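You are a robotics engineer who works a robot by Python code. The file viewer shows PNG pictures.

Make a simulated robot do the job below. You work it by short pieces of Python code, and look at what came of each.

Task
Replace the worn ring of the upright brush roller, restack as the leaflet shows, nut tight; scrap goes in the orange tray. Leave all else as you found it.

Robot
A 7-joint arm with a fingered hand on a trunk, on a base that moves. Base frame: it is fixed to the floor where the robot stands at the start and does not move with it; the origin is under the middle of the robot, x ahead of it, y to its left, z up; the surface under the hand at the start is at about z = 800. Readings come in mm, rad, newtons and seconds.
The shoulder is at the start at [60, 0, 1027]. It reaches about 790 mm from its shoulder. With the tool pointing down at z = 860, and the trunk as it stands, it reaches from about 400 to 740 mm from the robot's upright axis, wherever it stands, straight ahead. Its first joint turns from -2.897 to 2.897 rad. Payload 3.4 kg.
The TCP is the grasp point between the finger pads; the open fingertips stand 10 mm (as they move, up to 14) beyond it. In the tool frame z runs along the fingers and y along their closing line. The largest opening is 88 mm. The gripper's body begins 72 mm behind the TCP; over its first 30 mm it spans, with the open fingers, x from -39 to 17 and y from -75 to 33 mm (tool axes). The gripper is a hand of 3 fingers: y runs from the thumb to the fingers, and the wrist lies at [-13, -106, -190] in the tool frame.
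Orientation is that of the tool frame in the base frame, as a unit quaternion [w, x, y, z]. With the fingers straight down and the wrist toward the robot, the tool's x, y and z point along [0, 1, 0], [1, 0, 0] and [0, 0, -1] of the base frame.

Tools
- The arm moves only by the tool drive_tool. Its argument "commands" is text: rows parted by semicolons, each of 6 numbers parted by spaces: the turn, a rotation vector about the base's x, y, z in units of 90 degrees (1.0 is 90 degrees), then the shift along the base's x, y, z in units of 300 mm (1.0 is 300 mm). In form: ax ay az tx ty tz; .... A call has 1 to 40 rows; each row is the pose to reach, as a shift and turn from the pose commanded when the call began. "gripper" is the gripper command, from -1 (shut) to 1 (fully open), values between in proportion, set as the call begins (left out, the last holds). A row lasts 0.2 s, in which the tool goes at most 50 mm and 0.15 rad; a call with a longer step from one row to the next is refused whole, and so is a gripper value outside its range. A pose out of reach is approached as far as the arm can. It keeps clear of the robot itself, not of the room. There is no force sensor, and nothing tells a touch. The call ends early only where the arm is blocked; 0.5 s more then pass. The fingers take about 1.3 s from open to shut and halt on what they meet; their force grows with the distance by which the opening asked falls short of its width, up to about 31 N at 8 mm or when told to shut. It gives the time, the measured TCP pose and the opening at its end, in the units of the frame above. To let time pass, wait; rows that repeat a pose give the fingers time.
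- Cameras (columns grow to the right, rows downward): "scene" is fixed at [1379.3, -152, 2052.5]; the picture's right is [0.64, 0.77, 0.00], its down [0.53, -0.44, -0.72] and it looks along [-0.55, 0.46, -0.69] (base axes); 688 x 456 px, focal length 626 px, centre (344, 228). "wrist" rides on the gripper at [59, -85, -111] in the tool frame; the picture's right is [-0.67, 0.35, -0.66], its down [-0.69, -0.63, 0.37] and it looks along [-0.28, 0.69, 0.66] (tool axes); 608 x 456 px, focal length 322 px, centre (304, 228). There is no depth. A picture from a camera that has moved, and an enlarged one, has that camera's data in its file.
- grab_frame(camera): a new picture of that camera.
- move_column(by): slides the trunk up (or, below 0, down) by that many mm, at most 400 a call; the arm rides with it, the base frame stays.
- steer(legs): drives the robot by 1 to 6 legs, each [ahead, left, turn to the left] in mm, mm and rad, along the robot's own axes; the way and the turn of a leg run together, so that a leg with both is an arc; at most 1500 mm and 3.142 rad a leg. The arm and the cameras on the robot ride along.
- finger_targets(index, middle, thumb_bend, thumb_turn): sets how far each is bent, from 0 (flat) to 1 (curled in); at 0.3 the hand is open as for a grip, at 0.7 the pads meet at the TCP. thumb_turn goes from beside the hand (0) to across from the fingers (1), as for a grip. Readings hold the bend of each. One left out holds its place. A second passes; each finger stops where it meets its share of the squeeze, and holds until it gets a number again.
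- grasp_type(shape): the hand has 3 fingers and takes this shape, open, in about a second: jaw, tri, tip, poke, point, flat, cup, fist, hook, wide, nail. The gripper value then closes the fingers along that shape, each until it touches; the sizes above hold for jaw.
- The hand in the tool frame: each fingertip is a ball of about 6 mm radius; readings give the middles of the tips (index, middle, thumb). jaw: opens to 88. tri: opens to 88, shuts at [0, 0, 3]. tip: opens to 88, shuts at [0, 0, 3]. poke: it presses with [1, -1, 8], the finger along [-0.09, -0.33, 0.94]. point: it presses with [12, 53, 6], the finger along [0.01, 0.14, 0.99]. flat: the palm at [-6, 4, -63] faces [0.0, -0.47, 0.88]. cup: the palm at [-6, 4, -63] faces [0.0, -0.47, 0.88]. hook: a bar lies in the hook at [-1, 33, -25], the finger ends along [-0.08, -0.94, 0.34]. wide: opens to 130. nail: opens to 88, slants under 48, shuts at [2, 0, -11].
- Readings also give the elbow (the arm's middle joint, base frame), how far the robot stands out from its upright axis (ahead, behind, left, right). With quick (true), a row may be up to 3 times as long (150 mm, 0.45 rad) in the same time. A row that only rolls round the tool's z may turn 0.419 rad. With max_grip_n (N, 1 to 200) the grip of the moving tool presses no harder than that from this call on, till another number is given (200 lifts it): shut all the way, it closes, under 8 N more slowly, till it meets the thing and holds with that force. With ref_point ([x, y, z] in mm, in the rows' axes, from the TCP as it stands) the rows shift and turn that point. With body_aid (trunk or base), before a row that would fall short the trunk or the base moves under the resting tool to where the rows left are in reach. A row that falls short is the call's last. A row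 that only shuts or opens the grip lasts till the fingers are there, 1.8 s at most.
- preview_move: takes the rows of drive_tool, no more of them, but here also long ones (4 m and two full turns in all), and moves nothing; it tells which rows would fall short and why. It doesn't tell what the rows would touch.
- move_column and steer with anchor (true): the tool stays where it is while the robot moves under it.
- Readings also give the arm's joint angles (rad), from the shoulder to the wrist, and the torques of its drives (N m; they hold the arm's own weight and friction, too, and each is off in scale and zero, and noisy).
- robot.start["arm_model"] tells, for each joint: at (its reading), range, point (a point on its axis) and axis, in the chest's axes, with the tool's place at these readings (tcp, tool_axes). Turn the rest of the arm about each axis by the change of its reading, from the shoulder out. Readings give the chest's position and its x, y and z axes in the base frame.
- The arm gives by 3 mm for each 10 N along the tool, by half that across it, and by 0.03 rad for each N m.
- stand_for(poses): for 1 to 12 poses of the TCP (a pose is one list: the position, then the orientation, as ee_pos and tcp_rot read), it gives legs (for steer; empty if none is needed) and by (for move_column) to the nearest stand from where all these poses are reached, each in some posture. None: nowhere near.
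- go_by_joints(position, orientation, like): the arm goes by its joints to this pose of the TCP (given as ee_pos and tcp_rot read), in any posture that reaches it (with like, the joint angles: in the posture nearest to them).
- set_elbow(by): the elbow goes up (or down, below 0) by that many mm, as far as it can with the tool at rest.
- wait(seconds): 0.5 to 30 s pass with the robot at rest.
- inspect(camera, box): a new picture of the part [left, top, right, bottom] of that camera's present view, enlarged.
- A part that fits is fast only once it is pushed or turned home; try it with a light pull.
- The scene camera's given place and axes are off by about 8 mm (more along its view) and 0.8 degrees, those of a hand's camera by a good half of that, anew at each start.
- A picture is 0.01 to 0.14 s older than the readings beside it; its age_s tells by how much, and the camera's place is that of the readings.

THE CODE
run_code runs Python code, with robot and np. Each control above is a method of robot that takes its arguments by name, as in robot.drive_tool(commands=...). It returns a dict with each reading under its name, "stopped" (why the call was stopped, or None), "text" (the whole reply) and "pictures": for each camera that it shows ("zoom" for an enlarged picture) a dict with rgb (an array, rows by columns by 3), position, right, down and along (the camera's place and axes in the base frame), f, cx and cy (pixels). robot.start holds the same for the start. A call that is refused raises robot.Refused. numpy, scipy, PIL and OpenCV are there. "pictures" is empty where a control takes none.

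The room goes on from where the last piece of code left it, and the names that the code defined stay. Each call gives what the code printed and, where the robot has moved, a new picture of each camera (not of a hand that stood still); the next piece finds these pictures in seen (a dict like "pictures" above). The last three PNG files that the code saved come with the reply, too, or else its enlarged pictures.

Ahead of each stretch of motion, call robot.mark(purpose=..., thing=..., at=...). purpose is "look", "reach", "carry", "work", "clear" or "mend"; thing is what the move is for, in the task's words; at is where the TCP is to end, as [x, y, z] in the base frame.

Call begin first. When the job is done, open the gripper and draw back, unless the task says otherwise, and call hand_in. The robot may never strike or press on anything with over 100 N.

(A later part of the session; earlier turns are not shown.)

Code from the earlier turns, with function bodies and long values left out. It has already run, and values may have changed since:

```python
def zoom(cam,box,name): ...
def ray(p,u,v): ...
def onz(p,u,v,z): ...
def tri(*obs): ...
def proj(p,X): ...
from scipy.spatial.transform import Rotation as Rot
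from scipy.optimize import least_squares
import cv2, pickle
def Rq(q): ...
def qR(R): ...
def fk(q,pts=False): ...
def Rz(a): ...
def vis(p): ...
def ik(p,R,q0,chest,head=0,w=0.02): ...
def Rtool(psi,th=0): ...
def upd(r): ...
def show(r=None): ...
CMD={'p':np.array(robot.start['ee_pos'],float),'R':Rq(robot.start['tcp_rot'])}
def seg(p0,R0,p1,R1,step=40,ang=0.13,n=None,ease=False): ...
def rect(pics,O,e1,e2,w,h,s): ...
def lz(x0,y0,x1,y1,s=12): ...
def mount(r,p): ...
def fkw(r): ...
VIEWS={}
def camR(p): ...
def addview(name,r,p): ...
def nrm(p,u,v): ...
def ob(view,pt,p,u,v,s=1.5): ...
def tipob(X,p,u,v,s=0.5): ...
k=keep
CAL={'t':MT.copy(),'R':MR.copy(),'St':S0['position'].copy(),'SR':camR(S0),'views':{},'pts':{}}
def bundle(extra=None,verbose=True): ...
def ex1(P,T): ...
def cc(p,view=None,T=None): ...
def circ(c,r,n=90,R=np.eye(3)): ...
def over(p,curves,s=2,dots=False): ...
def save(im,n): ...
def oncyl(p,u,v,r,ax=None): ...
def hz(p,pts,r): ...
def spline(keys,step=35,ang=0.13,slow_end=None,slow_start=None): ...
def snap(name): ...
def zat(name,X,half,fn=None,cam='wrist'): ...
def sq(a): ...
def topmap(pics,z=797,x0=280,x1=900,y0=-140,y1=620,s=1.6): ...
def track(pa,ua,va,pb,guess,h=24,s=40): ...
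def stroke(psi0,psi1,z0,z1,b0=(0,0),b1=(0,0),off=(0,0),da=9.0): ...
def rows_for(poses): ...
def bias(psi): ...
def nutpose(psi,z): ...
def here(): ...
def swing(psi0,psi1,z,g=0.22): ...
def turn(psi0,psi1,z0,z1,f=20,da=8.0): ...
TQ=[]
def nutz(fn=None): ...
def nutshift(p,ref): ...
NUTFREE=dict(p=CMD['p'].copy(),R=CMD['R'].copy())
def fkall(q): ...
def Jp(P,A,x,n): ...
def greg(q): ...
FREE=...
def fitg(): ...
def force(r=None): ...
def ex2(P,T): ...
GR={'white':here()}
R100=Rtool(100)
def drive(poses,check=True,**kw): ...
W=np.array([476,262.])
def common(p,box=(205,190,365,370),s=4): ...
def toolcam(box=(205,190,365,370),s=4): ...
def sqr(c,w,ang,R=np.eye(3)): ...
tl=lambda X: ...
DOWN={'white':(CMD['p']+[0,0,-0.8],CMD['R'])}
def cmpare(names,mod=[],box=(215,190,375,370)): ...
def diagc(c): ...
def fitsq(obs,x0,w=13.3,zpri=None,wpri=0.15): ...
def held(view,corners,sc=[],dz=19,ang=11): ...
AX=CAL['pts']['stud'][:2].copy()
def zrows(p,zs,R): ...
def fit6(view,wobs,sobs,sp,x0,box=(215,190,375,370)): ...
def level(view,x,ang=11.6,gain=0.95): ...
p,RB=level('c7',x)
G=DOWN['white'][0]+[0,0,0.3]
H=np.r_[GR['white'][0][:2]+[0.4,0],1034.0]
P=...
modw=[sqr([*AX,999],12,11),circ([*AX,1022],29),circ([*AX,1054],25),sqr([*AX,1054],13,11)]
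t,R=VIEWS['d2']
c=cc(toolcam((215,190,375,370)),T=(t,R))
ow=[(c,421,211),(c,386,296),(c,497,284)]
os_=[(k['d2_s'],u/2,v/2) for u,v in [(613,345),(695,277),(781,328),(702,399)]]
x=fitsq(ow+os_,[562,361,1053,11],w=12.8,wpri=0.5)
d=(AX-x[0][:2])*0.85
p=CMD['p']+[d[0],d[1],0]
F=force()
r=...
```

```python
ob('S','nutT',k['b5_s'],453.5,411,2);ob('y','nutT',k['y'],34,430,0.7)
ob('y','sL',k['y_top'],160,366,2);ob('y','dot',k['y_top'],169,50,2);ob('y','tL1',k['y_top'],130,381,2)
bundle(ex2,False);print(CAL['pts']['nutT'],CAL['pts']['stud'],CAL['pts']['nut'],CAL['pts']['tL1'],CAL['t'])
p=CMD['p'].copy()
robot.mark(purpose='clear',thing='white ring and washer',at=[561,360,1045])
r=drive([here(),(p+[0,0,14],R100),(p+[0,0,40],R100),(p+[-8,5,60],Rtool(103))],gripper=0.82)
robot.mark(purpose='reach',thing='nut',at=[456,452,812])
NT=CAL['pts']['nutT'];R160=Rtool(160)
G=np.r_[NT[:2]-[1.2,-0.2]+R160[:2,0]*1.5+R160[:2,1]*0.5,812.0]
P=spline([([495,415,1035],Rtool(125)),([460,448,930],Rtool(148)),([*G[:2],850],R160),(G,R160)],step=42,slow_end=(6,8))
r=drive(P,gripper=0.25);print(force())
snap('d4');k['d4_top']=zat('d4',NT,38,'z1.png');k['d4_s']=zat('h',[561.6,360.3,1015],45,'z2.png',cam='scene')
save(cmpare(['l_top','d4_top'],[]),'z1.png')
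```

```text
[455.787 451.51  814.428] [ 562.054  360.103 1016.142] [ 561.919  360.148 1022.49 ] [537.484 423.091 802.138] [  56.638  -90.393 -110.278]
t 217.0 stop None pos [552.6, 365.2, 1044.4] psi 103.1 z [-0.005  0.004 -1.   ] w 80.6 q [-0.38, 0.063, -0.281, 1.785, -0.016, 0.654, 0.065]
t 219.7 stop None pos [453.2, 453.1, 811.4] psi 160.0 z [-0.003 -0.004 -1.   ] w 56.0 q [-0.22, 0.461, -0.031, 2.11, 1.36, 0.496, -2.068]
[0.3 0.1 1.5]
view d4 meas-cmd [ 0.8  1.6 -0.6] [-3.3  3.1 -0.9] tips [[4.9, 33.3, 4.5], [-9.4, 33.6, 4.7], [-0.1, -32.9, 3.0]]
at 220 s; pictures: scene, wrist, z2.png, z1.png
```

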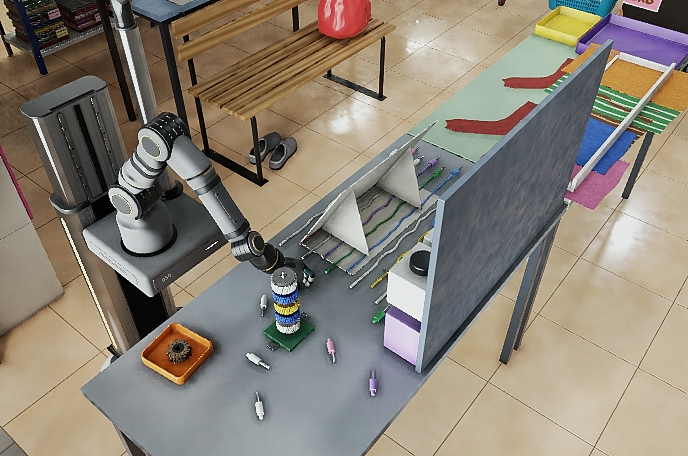

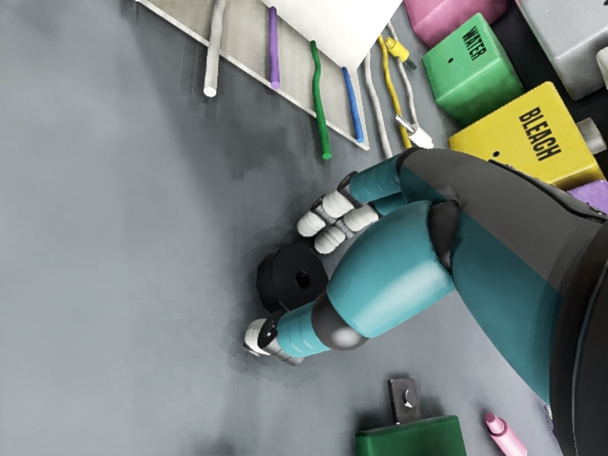

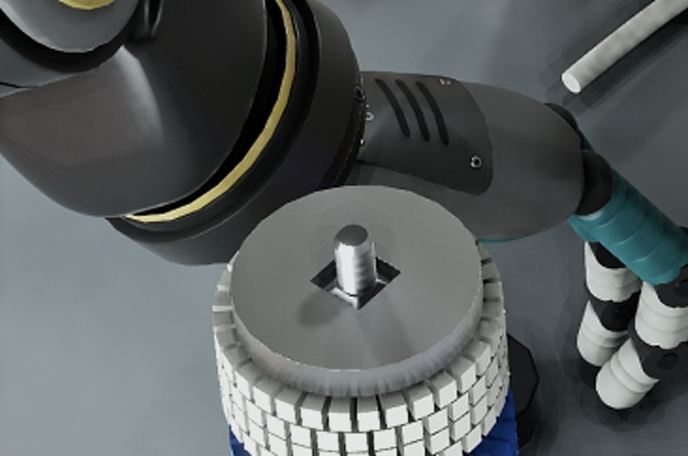

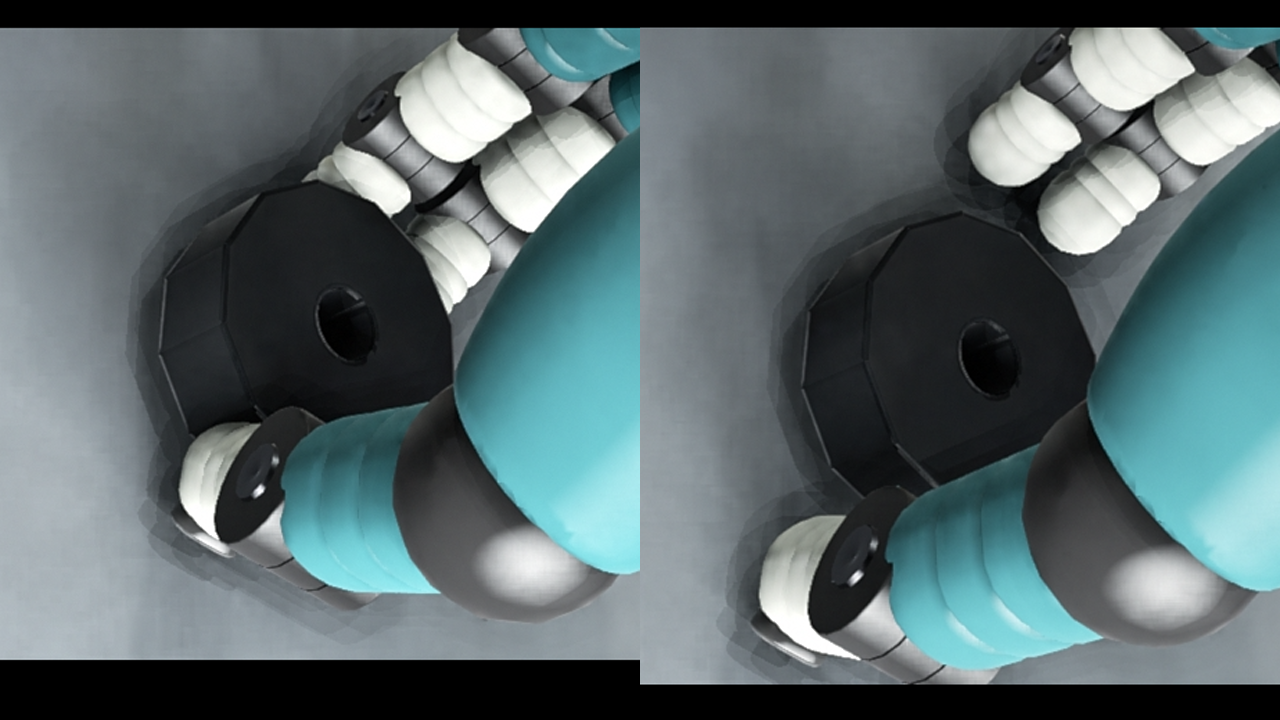

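```python
def intool(u,v,zt):
    c=toolcam((215,190,375,370));o,d=ray(c,u,v);return o+d*(zt-o[2])/d[2]
print(intool(346,324,-3.3),intool(349,359,-2.8))
e=intool(349,359,-2.8)[:2]-[-1.3,-0.3]
r=drive([(CMD['p']+R160[:,:2]@e,R160)],check=False)
robot.mark(purpose='carry',thing='nut',at=[562,360,1026])
r=drive([here()]*2,gripper=-1,max_grip_n=14);assert 20<r['grip_width']<36
snap('d5');k['d5_top']=zat('d5',NT,38)
p=CMD['p'].copy();R205=Rtool(205)
H=NUTFREE['p']+[0,0,7];print(H)
P=spline([(p+[0,0,60],Rtool(163)),([467,442,1000],Rtool(183)),([530,385,1048],Rtool(200)),(H+[-4,3,10],R205),(H,R205)],step=42,slow_start=(6,8),slow_end=(4,7))
r=drive(P);FREE.append(TQ[-1][:2]);print(force())
snap('d6');k['d6_top']=zat('d6',[*AX,1025],42);k['d6_s']=zat('h',[561.6,360.3,1015],45,'z2.png',cam='scene')
save(cmpare(['k_top','d5_top','d6_top'],[]),'z1.png')
```

```text
[ 0.24  0.79 -3.3 ] [-2.368 -2.282 -2.8  ]
t 220.4 stop None pos [454.1, 452.4, 811.4] psi 160.1 z [-0.003 -0.004 -1.   ] w 56.0 q [-0.215, 0.461, -0.035, 2.112, 1.358, 0.499, -2.073]
t 222.3 stop None pos [454.1, 452.4, 811.4] psi 160.1 z [-0.003 -0.004 -1.   ] w 26.5 q [-0.215, 0.461, -0.035, 2.112, 1.358, 0.499, -2.073]
view d5 meas-cmd [ 1.4  2.6 -0.9] [-4.1  2.7  0.6] tips [[4.9, 17.1, 2.8], [-10.2, 16.6, 3.6], [-0.5, -22.7, 3.0]]
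[ 561.265  360.66  1033.34 ]
t 225.5 stop None pos [564.6, 362.8, 1034.8] psi -155.3 z [-0.002 -0.009 -1.   ] w 24.8 q [-0.01, 0.749, -0.202, 0.846, 0.733, 1.798, -1.902]
[-0.7 -0.8 -0.2]
view d6 meas-cmd [3.5 1.8 1.2] [-9.3  3.7 -4.8] tips [[4.9, 17.1, 2.8], [-9.5, 15.9, 3.6], [-0.5, -22.7, 3.0]]
at 225 s; pictures: scene, wrist, z2.png, z1.png
```

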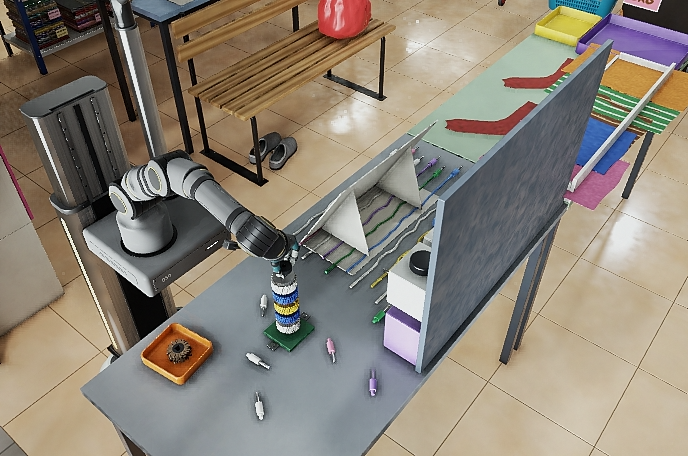

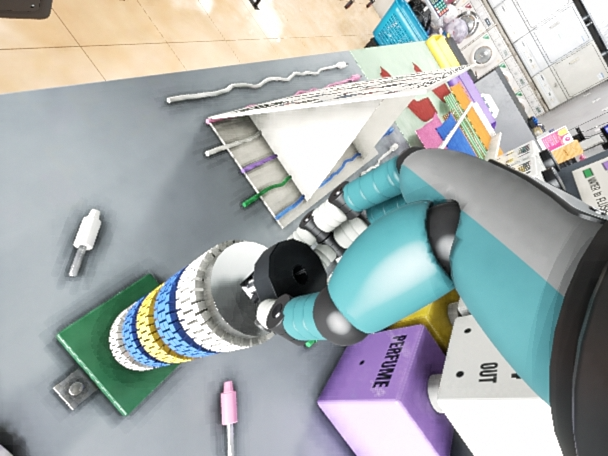

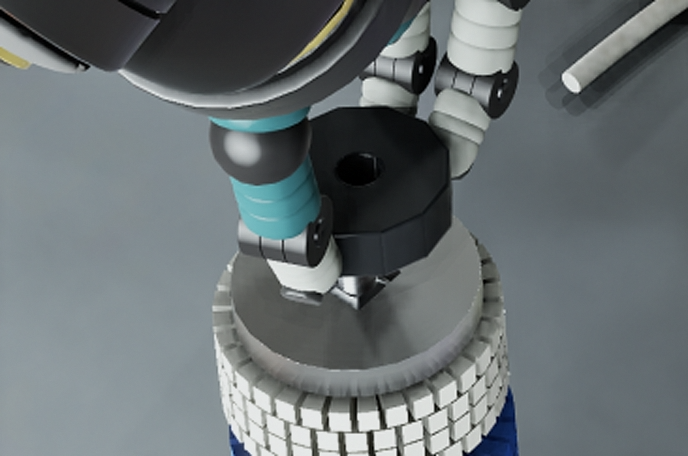

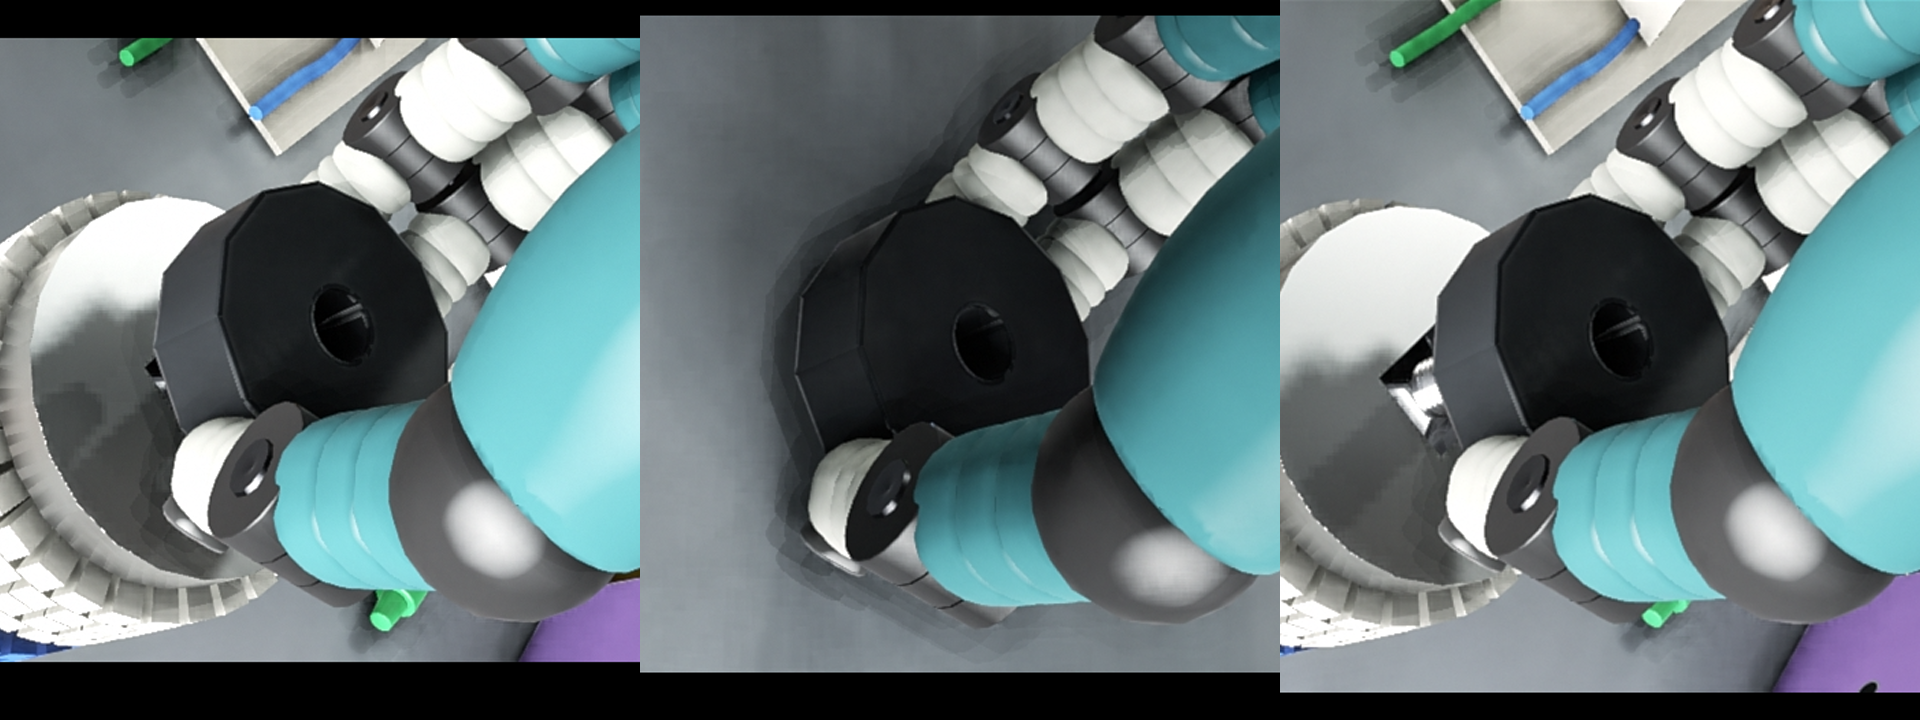

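```python
k['d6_z']=zat('d6',[*AX,1030],27);k['d6_sz']=zat('d6',[*AX,1030],27,cam='scene');k['d6_low']=zat('d6',CAL['pts']['sR'],40)
def gam(p,g=0.55,s=2):
    im=(255*(p['rgb']/255.)**g).astype(np.uint8);return cv2.resize(im,None,fx=s,fy=s,interpolation=cv2.INTER_CUBIC)
save(gam(k['d6_z']),'z1.png');save(gam(k['d6_sz']),'z2.png');save(over(k['d6_low'],[circ(CAL['pts']['sR'],5)],s=1,dots=True),'z3.png')
```

```text
at 225 s; pictures: z1.png, z2.png, z3.png
```

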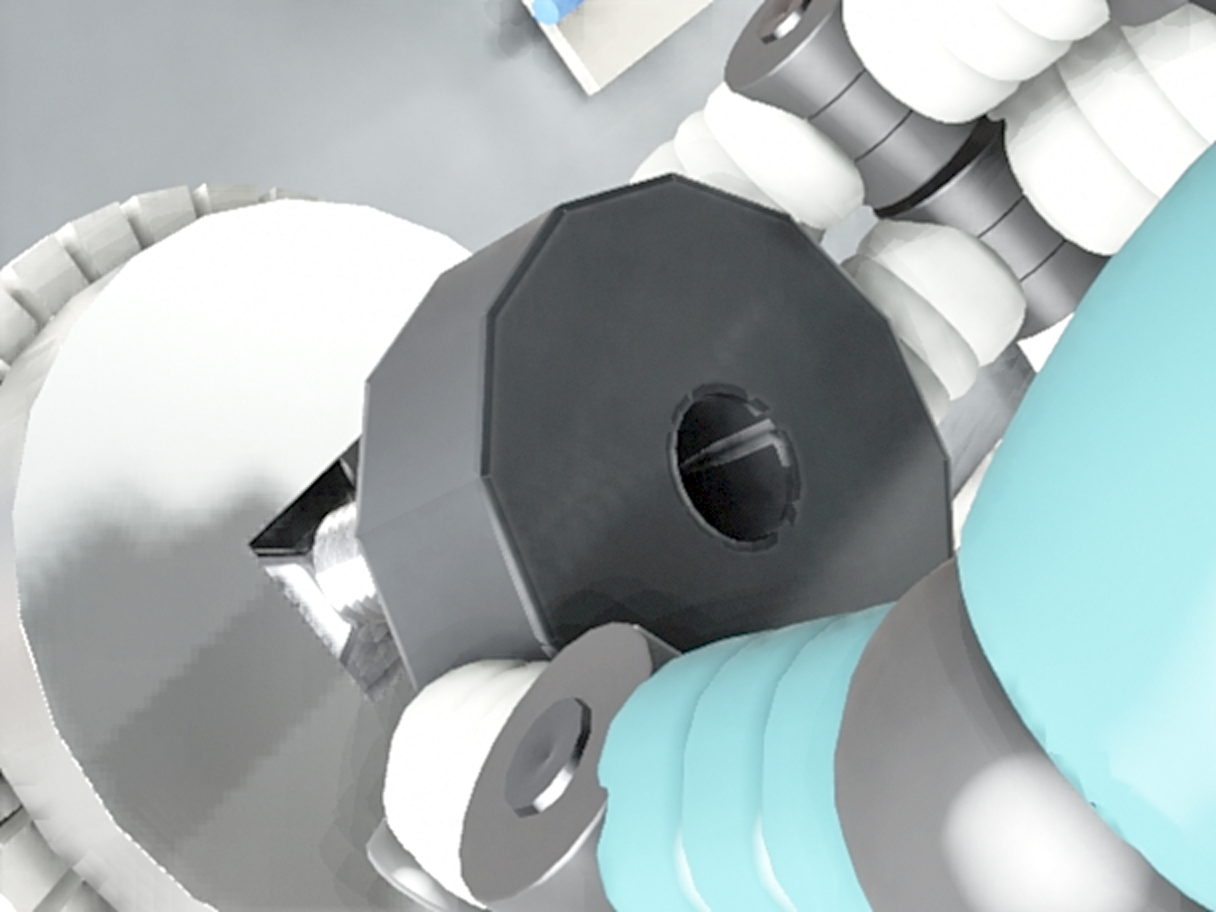

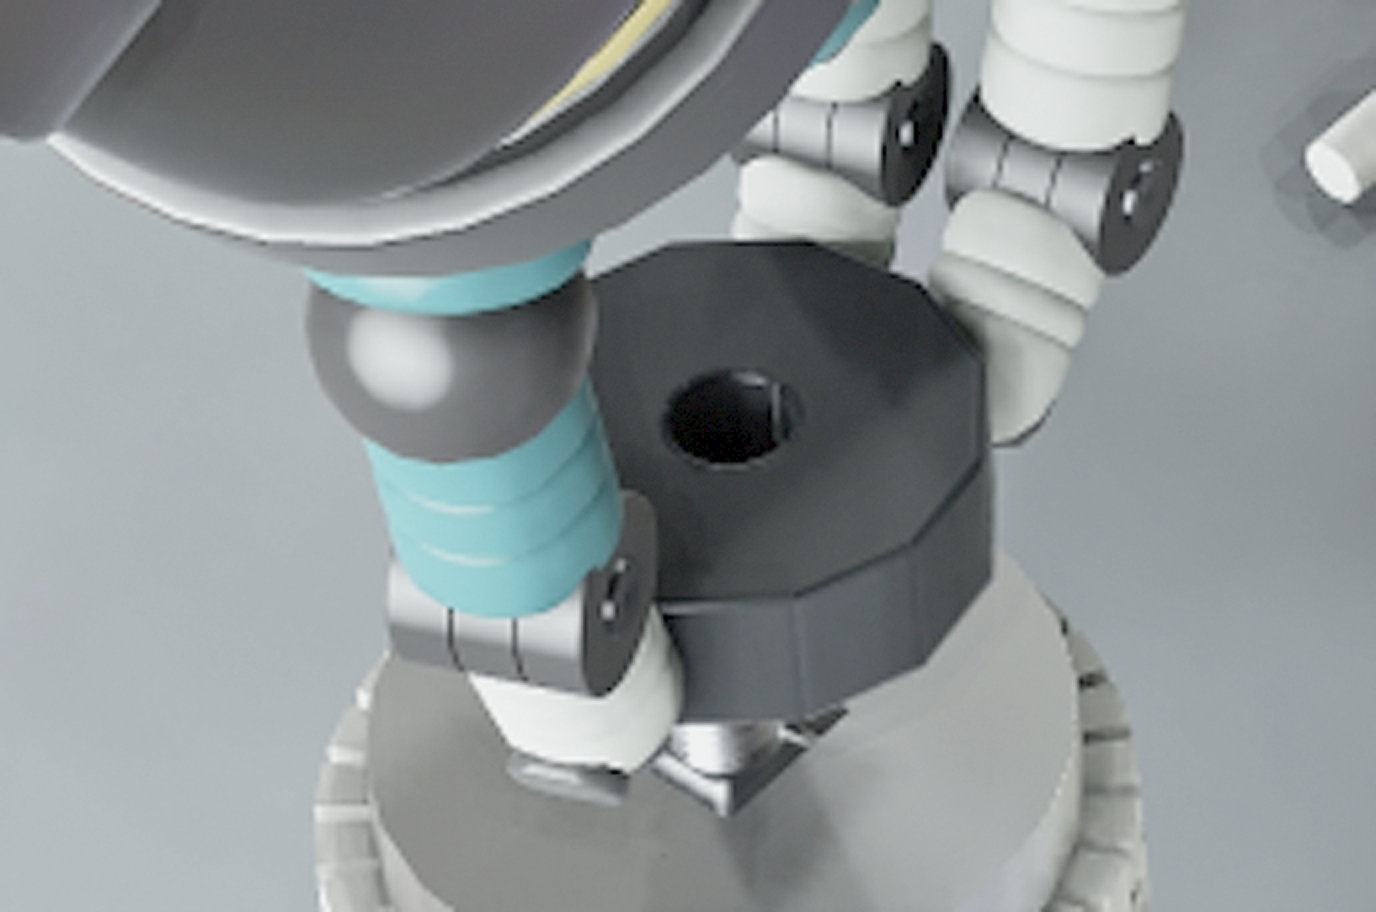

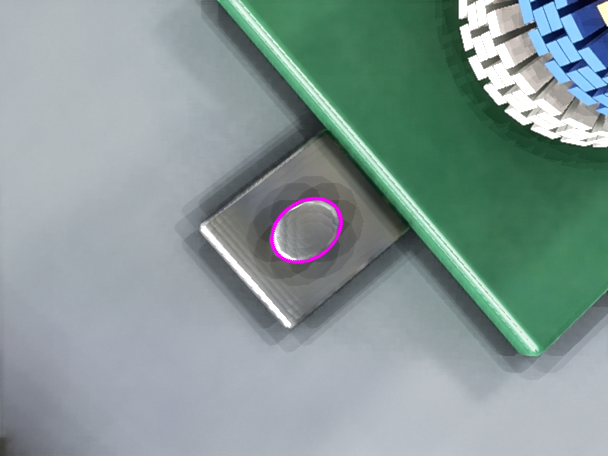

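```python
def fitnut(wp,sp,wtop,wbot,stop,sbot,wref,sref,x0):
    def f(x):
        Rr=Rot.from_rotvec(np.radians([x[3],x[4],0])).as_matrix();a=np.radians(x[5]+30*np.arange(12));res=[]
        ring=lambda z:x[:3]+(Rr@np.array([x[6]*np.cos(a),x[6]*np.sin(a),z+0*a])).T
        wash=sqr([x[11],x[12],x[13]],12.9,x[14])[:4]
        for p,C,obs,e in [(wp,ring(0),wtop,x[8:11]),(wp,ring(-x[7]),wbot,x[8:11]),(sp,ring(0),stop,0),(sp,ring(-x[7]),sbot,0),(wp,wash,wref,x[8:11]),(sp,wash,sref,0)]:
            uv=np.array([proj(p,c+e) for c in C])
            for u,v in obs:
                j=np.argmin(np.linalg.norm(uv-[u/2,v/2],axis=1));res+=list((uv[j]-[u/2,v/2])*((C[j]-p['position'])@p['along'])/p['f']/0.15)
        return np.r_[res,x[8:11]/0.7,(x[11:13]-AX)/0.4,(x[13]-1004)/0.7,(x[14]-11.5)/1.5]
    s=least_squares(f,np.r_[x0,17.9,11.7,0,0,0,AX,1004,11.5],loss='soft_l1');x=s.x
    Rr=Rot.from_rotvec(np.radians([x[3],x[4],0])).as_matrix();bot=x[:3]+Rr@[0,0,-14]
    print('top',x[:3].round(2),'lean',x[3:5].round(2),'ang',x[5].round(1),'r,h',x[6:8].round(2),'viewerr',x[8:11].round(1),'washer',x[11:].round(1),'rms',np.sqrt(np.mean(s.fun**2)).round(2),'\nbottom off',(bot[:2]-AX).round(2))
    return x,bot
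pw,psn=k['d6_z'],k['d6_sz']
c0=tri((pw,736/2,466/2),(psn,734/2,419/2));print(c0)
a0=onz(psn,917/2,545/2,c0[0][2])-c0[0];a0=np.degrees(np.arctan2(a0[1],a0[0]))
x,bot=fitnut(pw,psn,[(672,173),(558,208),(487,316),(482,477),(790,212),(890,322),(949,459)],[(367,380),(357,532)],
  [(673,241),(810,241),(923,283),(984,364),(981,461),(916,546),(796,600)],[(992,577),(924,666),(804,716)],[(248,546)],[(724,816)],[*c0[0],0,0,a0])
print(VIEWS['d6'][0],CMD['p'])
```

```text
(array([ 565.5,  361.4, 1037.3]), array([0.3, 0.3]))
top [ 565.53  361.21 1036.94] lean [-0.53 -0.52] ang 7.4 r,h [17.95 11.72] viewerr [-0.2 -0.4  1.2] washer [ 562.   359.7 1004.3   12. ] rms 0.75 
bottom off [3.57 1.  ]
[ 564.727  362.488 1034.496] [ 561.265  360.66  1033.34 ]
at 225 s; pictures: none, as the robot has not moved
```

```python
robot.mark(purpose='work',thing='nut',at=[561,361,1024])
RN=Rot.from_rotvec(np.radians([0.45,0.4,0])).as_matrix()@R205
p=CMD['p']+[-3.4,-1.0,-3.2]
r=drive([(p+[0.5,0.1,1.5],RN),(p,RN)]);print(force())
snap('d7');k['d7_z']=zat('d7',[*AX,1030],27);k['d7_sz']=zat('d7',[*AX,1030],27,cam='scene')
save(gam(k['d7_z']),'z1.png');save(gam(k['d7_sz']),'z2.png')
```

```text
t 226.3 stop None pos [559.9, 360.2, 1032.1] psi -154.8 z [-0.009  0.004 -1.   ] w 24.8 q [-0.003, 0.733, -0.197, 0.888, 0.738, 1.791, -1.927]
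[-0.3 -0.4 -0.7]
view d7 meas-cmd [2.9 1.  1.6] [-3.2  2.9  2.6] tips [[4.9, 17.1, 2.8], [-9.5, 15.9, 3.6], [-0.5, -22.7, 3.0]]
at 226 s; pictures: scene, wrist, z1.png, z2.png
```

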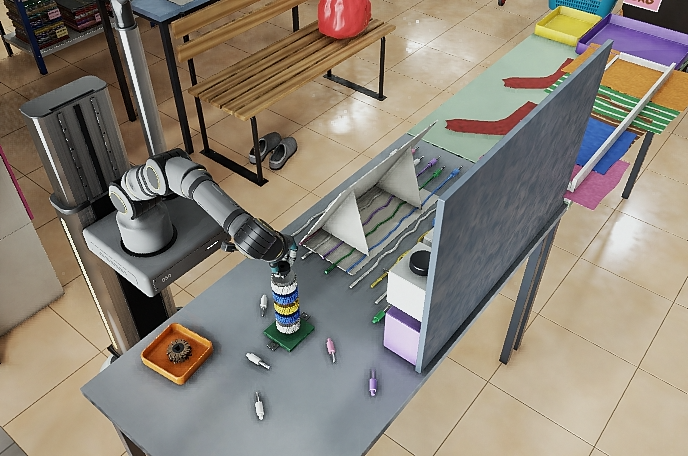

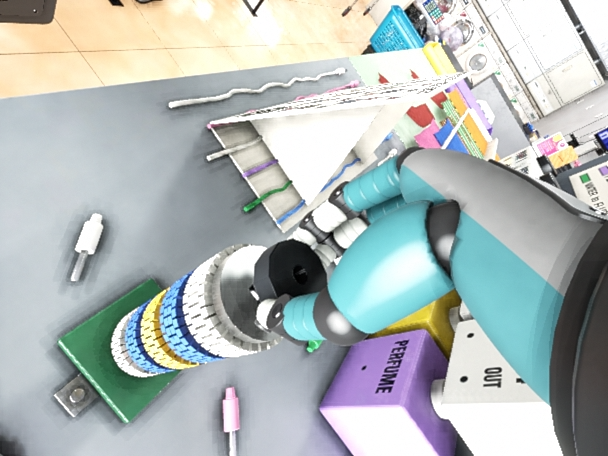

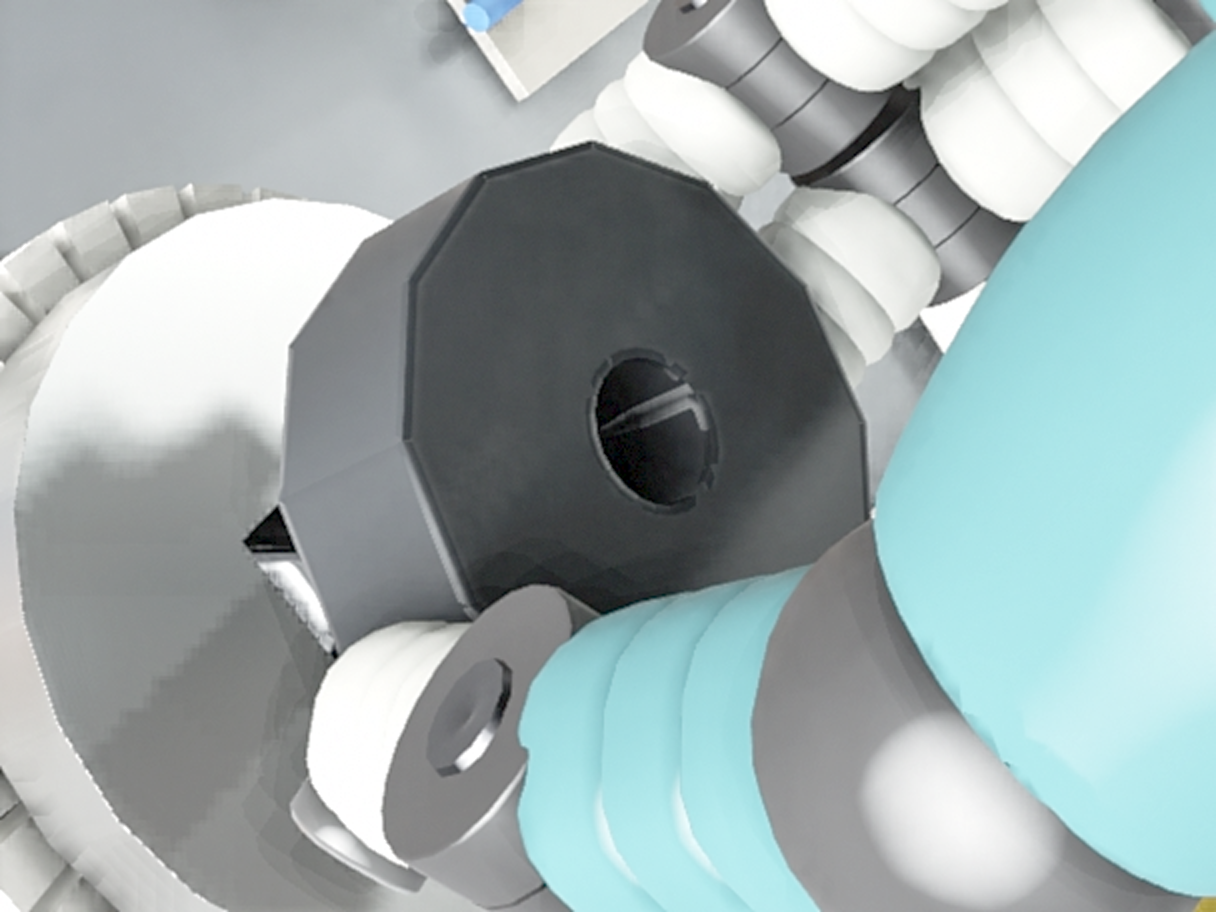

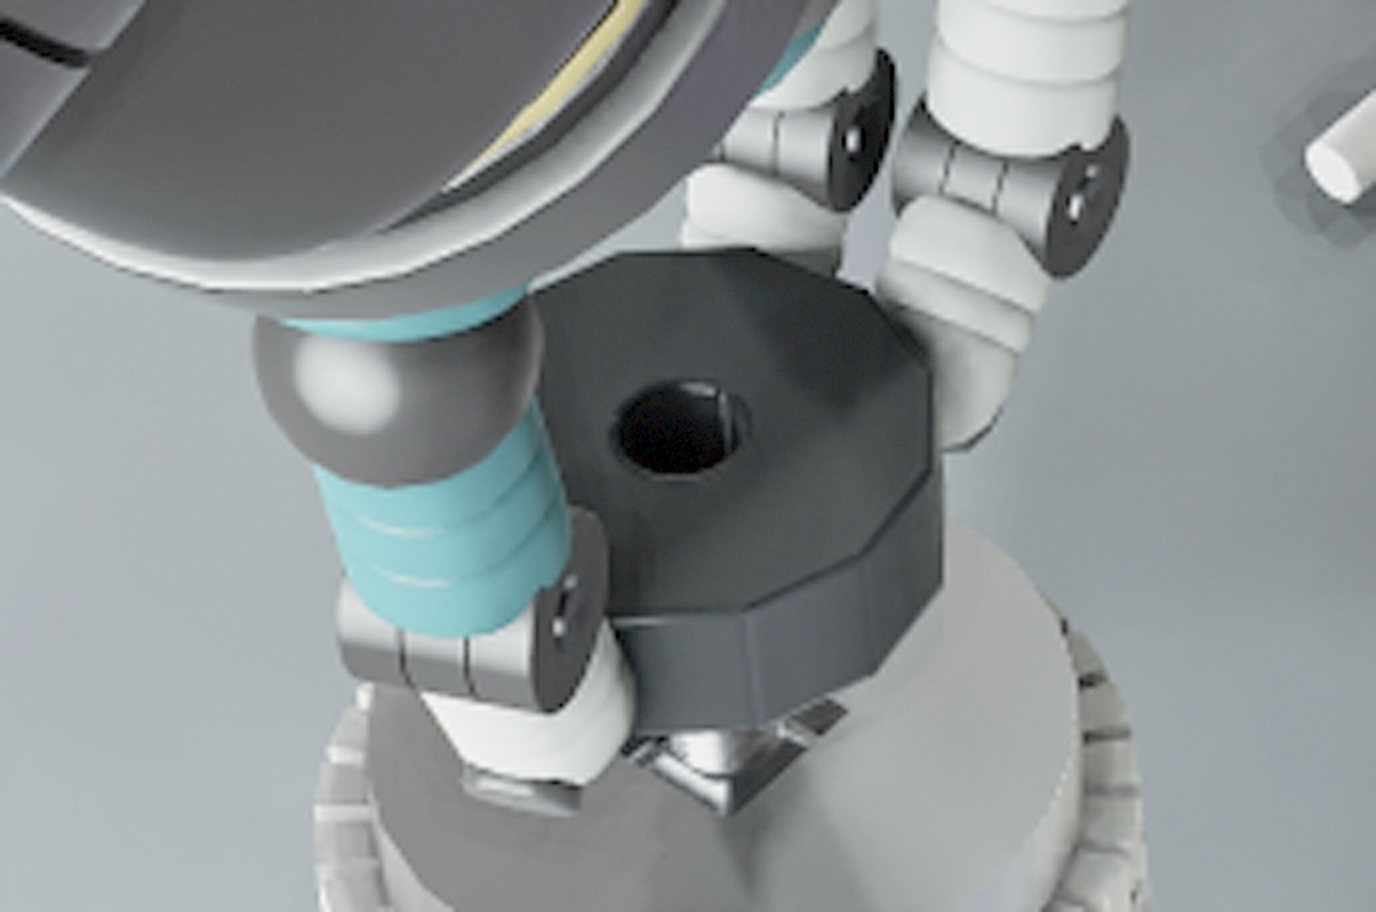

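```python
pw,psn=k['d7_z'],k['d7_sz']
c0=tri((pw,654/2,431/2),(psn,681/2,430/2));print(c0)
x,bot=fitnut(pw,psn,[(592,141),(477,176),(409,282),(405,440),(709,181),(808,289),(866,424)],[(290,347),(280,496)],
  [(618,253),(754,248),(869,289),(931,371),(930,467),(865,555),(746,611)],[(942,585),(874,674),(754,726)],[(242,543)],[(724,816)],[*c0[0],0,0,8])
d=np.r_[x[11:13]*0.5+AX*0.5-bot[:2],0];print(d)
assert np.linalg.norm(d)<2
dz=x[2]-1027.3;print(dz)
p=CMD['p']+d*0.8
r=drive([(p+[0,0,-2],RN),(p+[0,0,-4],RN),(p+[0,0,-dz],RN),(p+[0,0,-dz-1.2],RN)]);print(force())
snap('d8');k['d8_s']=nutz('z2.png');print(nutshift(k['d8_s'],k['h_s']));k['d8_top']=zat('d8',[*AX,1025],42)
save(cmpare(['d6_top','d8_top'],[]),'z1.png')
```

```text
(array([ 561.6,  359.5, 1034.4]), array([0.4, 0.4]))
top [ 561.79  359.2  1034.27] lean [ 0.13 -0.54] ang 7.8 r,h [17.98 11.82] viewerr [-0.4 -0.4  1.2] washer [ 562.   359.6 1004.2   12.4] rms 0.76 
bottom off [-0.16 -0.85]
[0.1   0.628 0.   ]
6.9667564573878735
t 227.5 stop None pos [560.9, 360.5, 1023.5] psi -154.8 z [-0.009  0.004 -1.   ] w 25.2 q [-0.007, 0.731, -0.197, 0.915, 0.733, 1.772, -1.941]
[1.8 0.3 0.7]
view d8 meas-cmd [2.8 1.2 1.3] [-3.3  2.8  2.9] tips [[5.1, 16.6, 3.9], [-9.3, 16.3, 3.0], [0.8, -22.4, 2.2]]
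(-2, -13, 0.91)
at 228 s; pictures: scene, wrist, z2.png, z1.png
```

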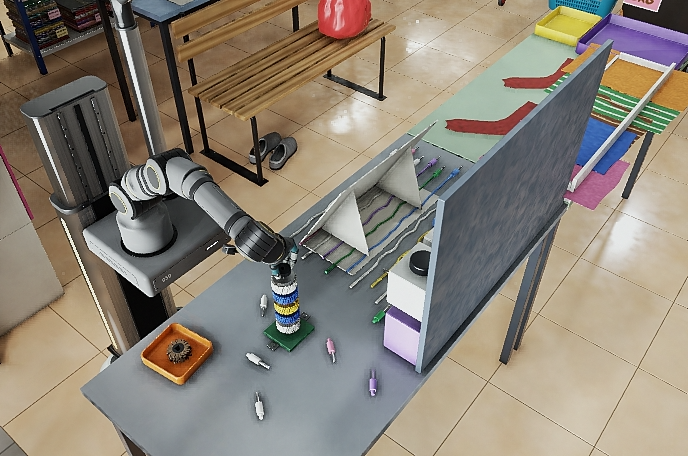

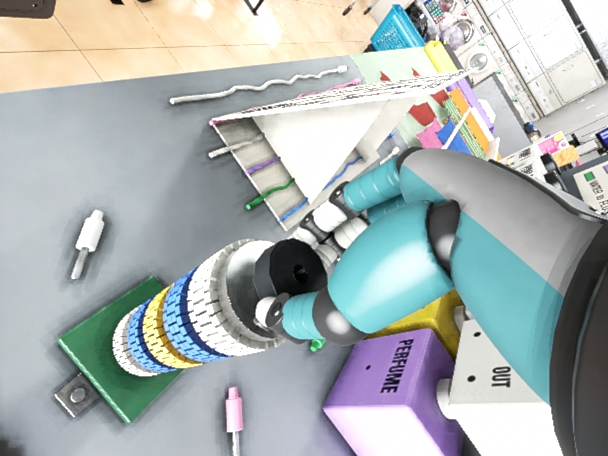

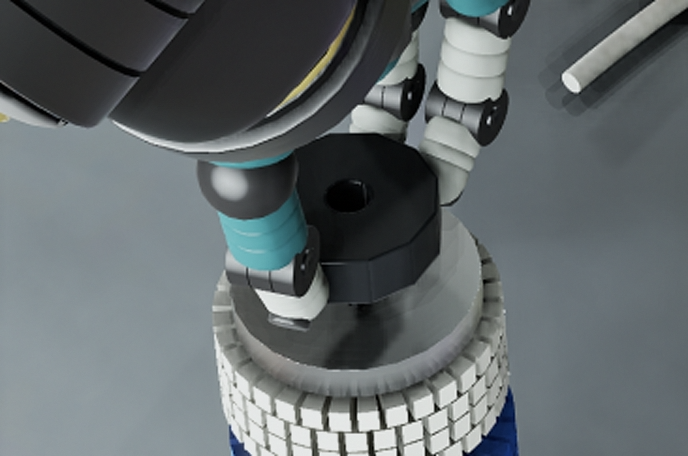

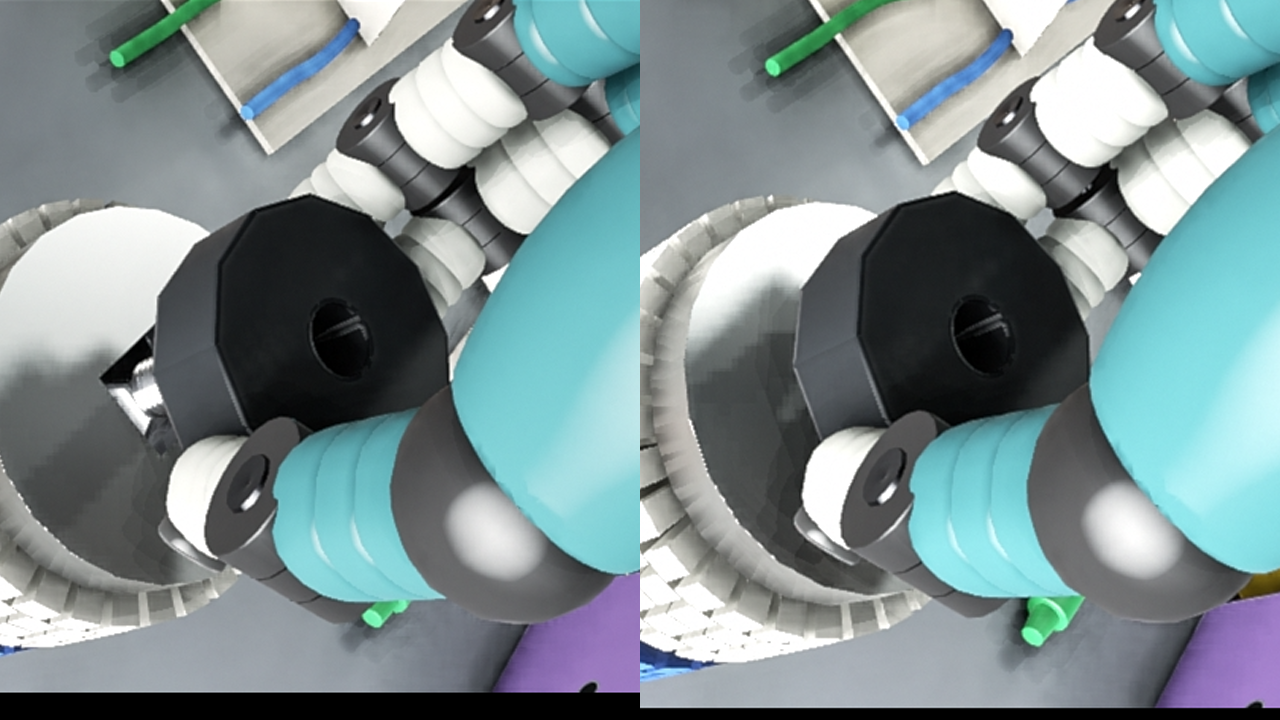

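```python
dRN=RN@R205.T
def nutpose(psi,z):
    R=Rtool(psi);s=np.clip((psi-100)/105,0,1)
    return (np.r_[AX-[3.1,1.1],z]-R@np.array([-0.4,-1.1,0]),Rot.from_rotvec(Rot.from_matrix(dRN).as_rotvec()*s*0.6).as_matrix()@R)
print(CMD['p'],nutpose(205,1021)[0])
z0=CMD['p'][2]-0.8
P=[nutpose(205-195*s,z0-1.0*s) for s in np.arange(0,27)/26]
r=drive(P,gripper=-1,max_grip_n=16);print(force())
snap('d9');k['d9_s']=nutz('z2.png');print(nutshift(k['d9_s'],k['h_s']));k['d9_top']=zat('d9',[*AX,1025],42)
save(cmpare(['d8_top','d9_top'],[]),'z1.png')
```

```text
[ 557.945  360.162 1021.973] [ 558.155  359.812 1021.   ]
t 233.5 stop None pos [560.9, 358.9, 1022.3] psi 10.1 z [ 0.008  0.001 -1.   ] w 26.2 q [-0.775, 0.654, -0.728, 1.183, -0.223, 1.527, 1.731]
[-0.5 -2.1  3.3]
view d9 meas-cmd [2.2 0.7 1.7] [ 2.  -9.   1.3] tips [[5.5, 18.0, 2.7], [-9.7, 17.0, 3.7], [0.8, -22.4, 2.2]]
(0, -10, 0.92)
at 233 s; pictures: scene, wrist, z2.png, z1.png
```

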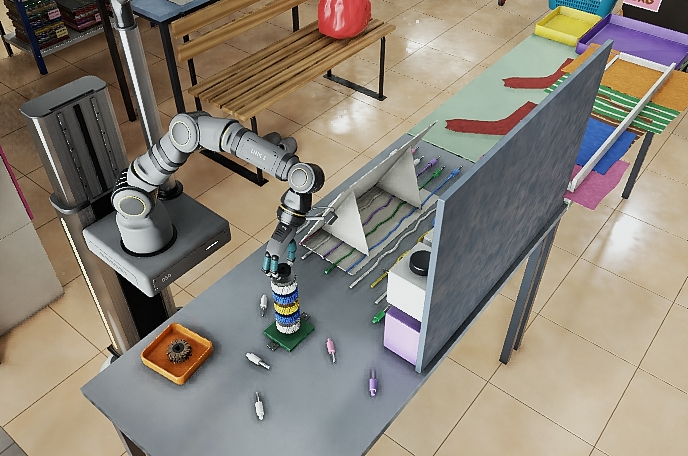

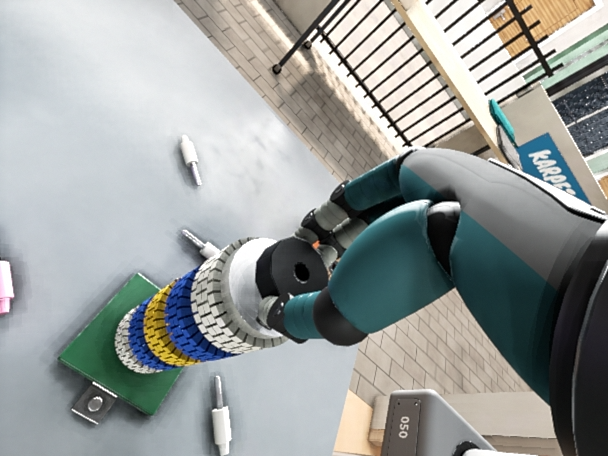

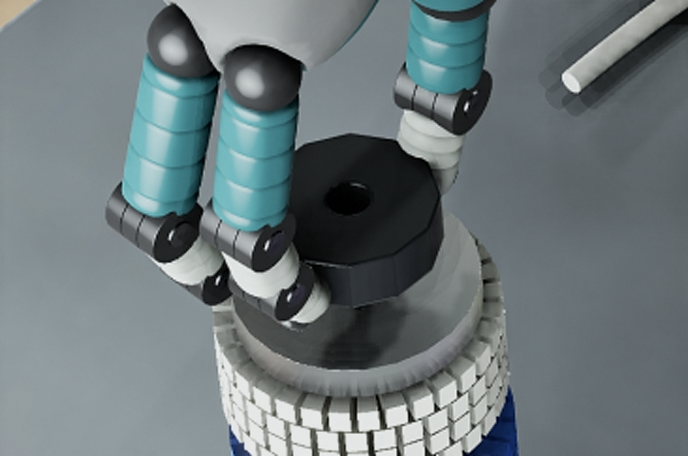

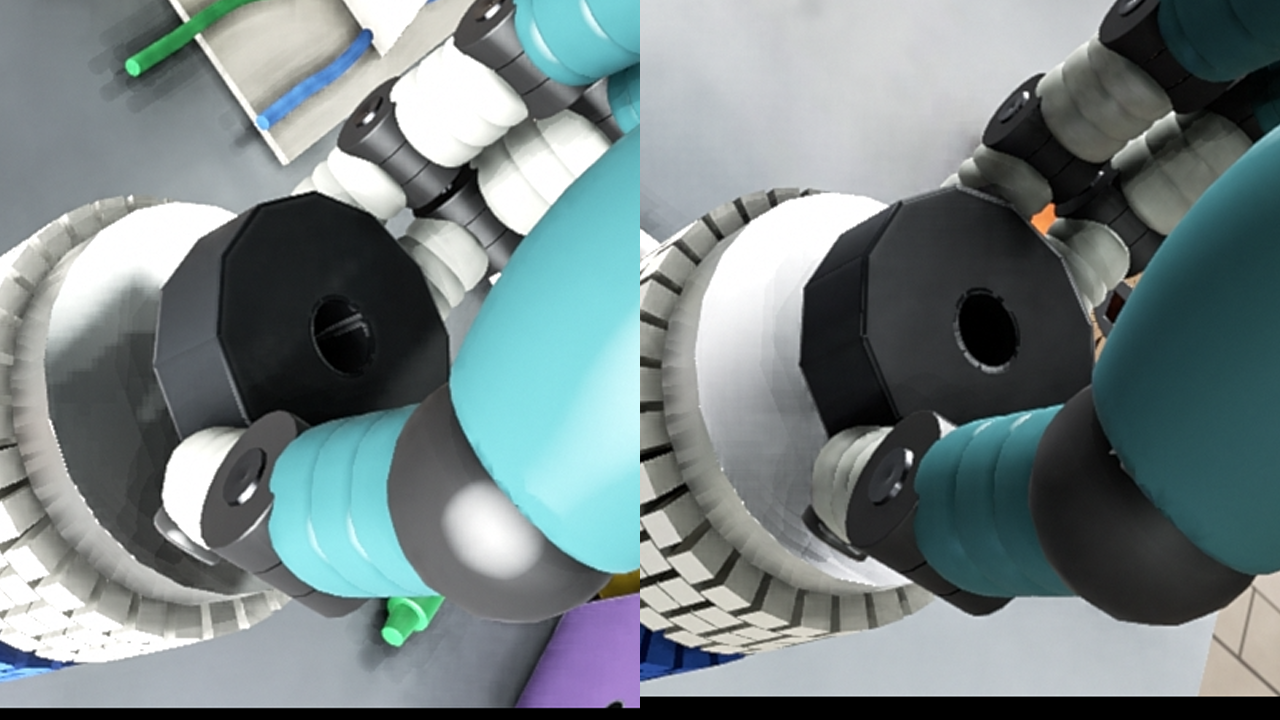

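```python
p=CMD['p'].copy()
r=drive([(p+[0,0,2],CMD['R']),(p+[0,0,4],CMD['R'])]);print(force())
print(nutshift(nutz('z2.png'),k['h_s']))
```

```text
t 234.1 stop None pos [561.7, 359.3, 1022.7] psi 10.0 z [ 0.008  0.003 -1.   ] w 25.9 q [-0.773, 0.654, -0.728, 1.18, -0.222, 1.534, 1.731]
[-0.8 -3.  -3.9]
(0, -10, 0.91)
at 234 s; pictures: scene, wrist, z2.png
```

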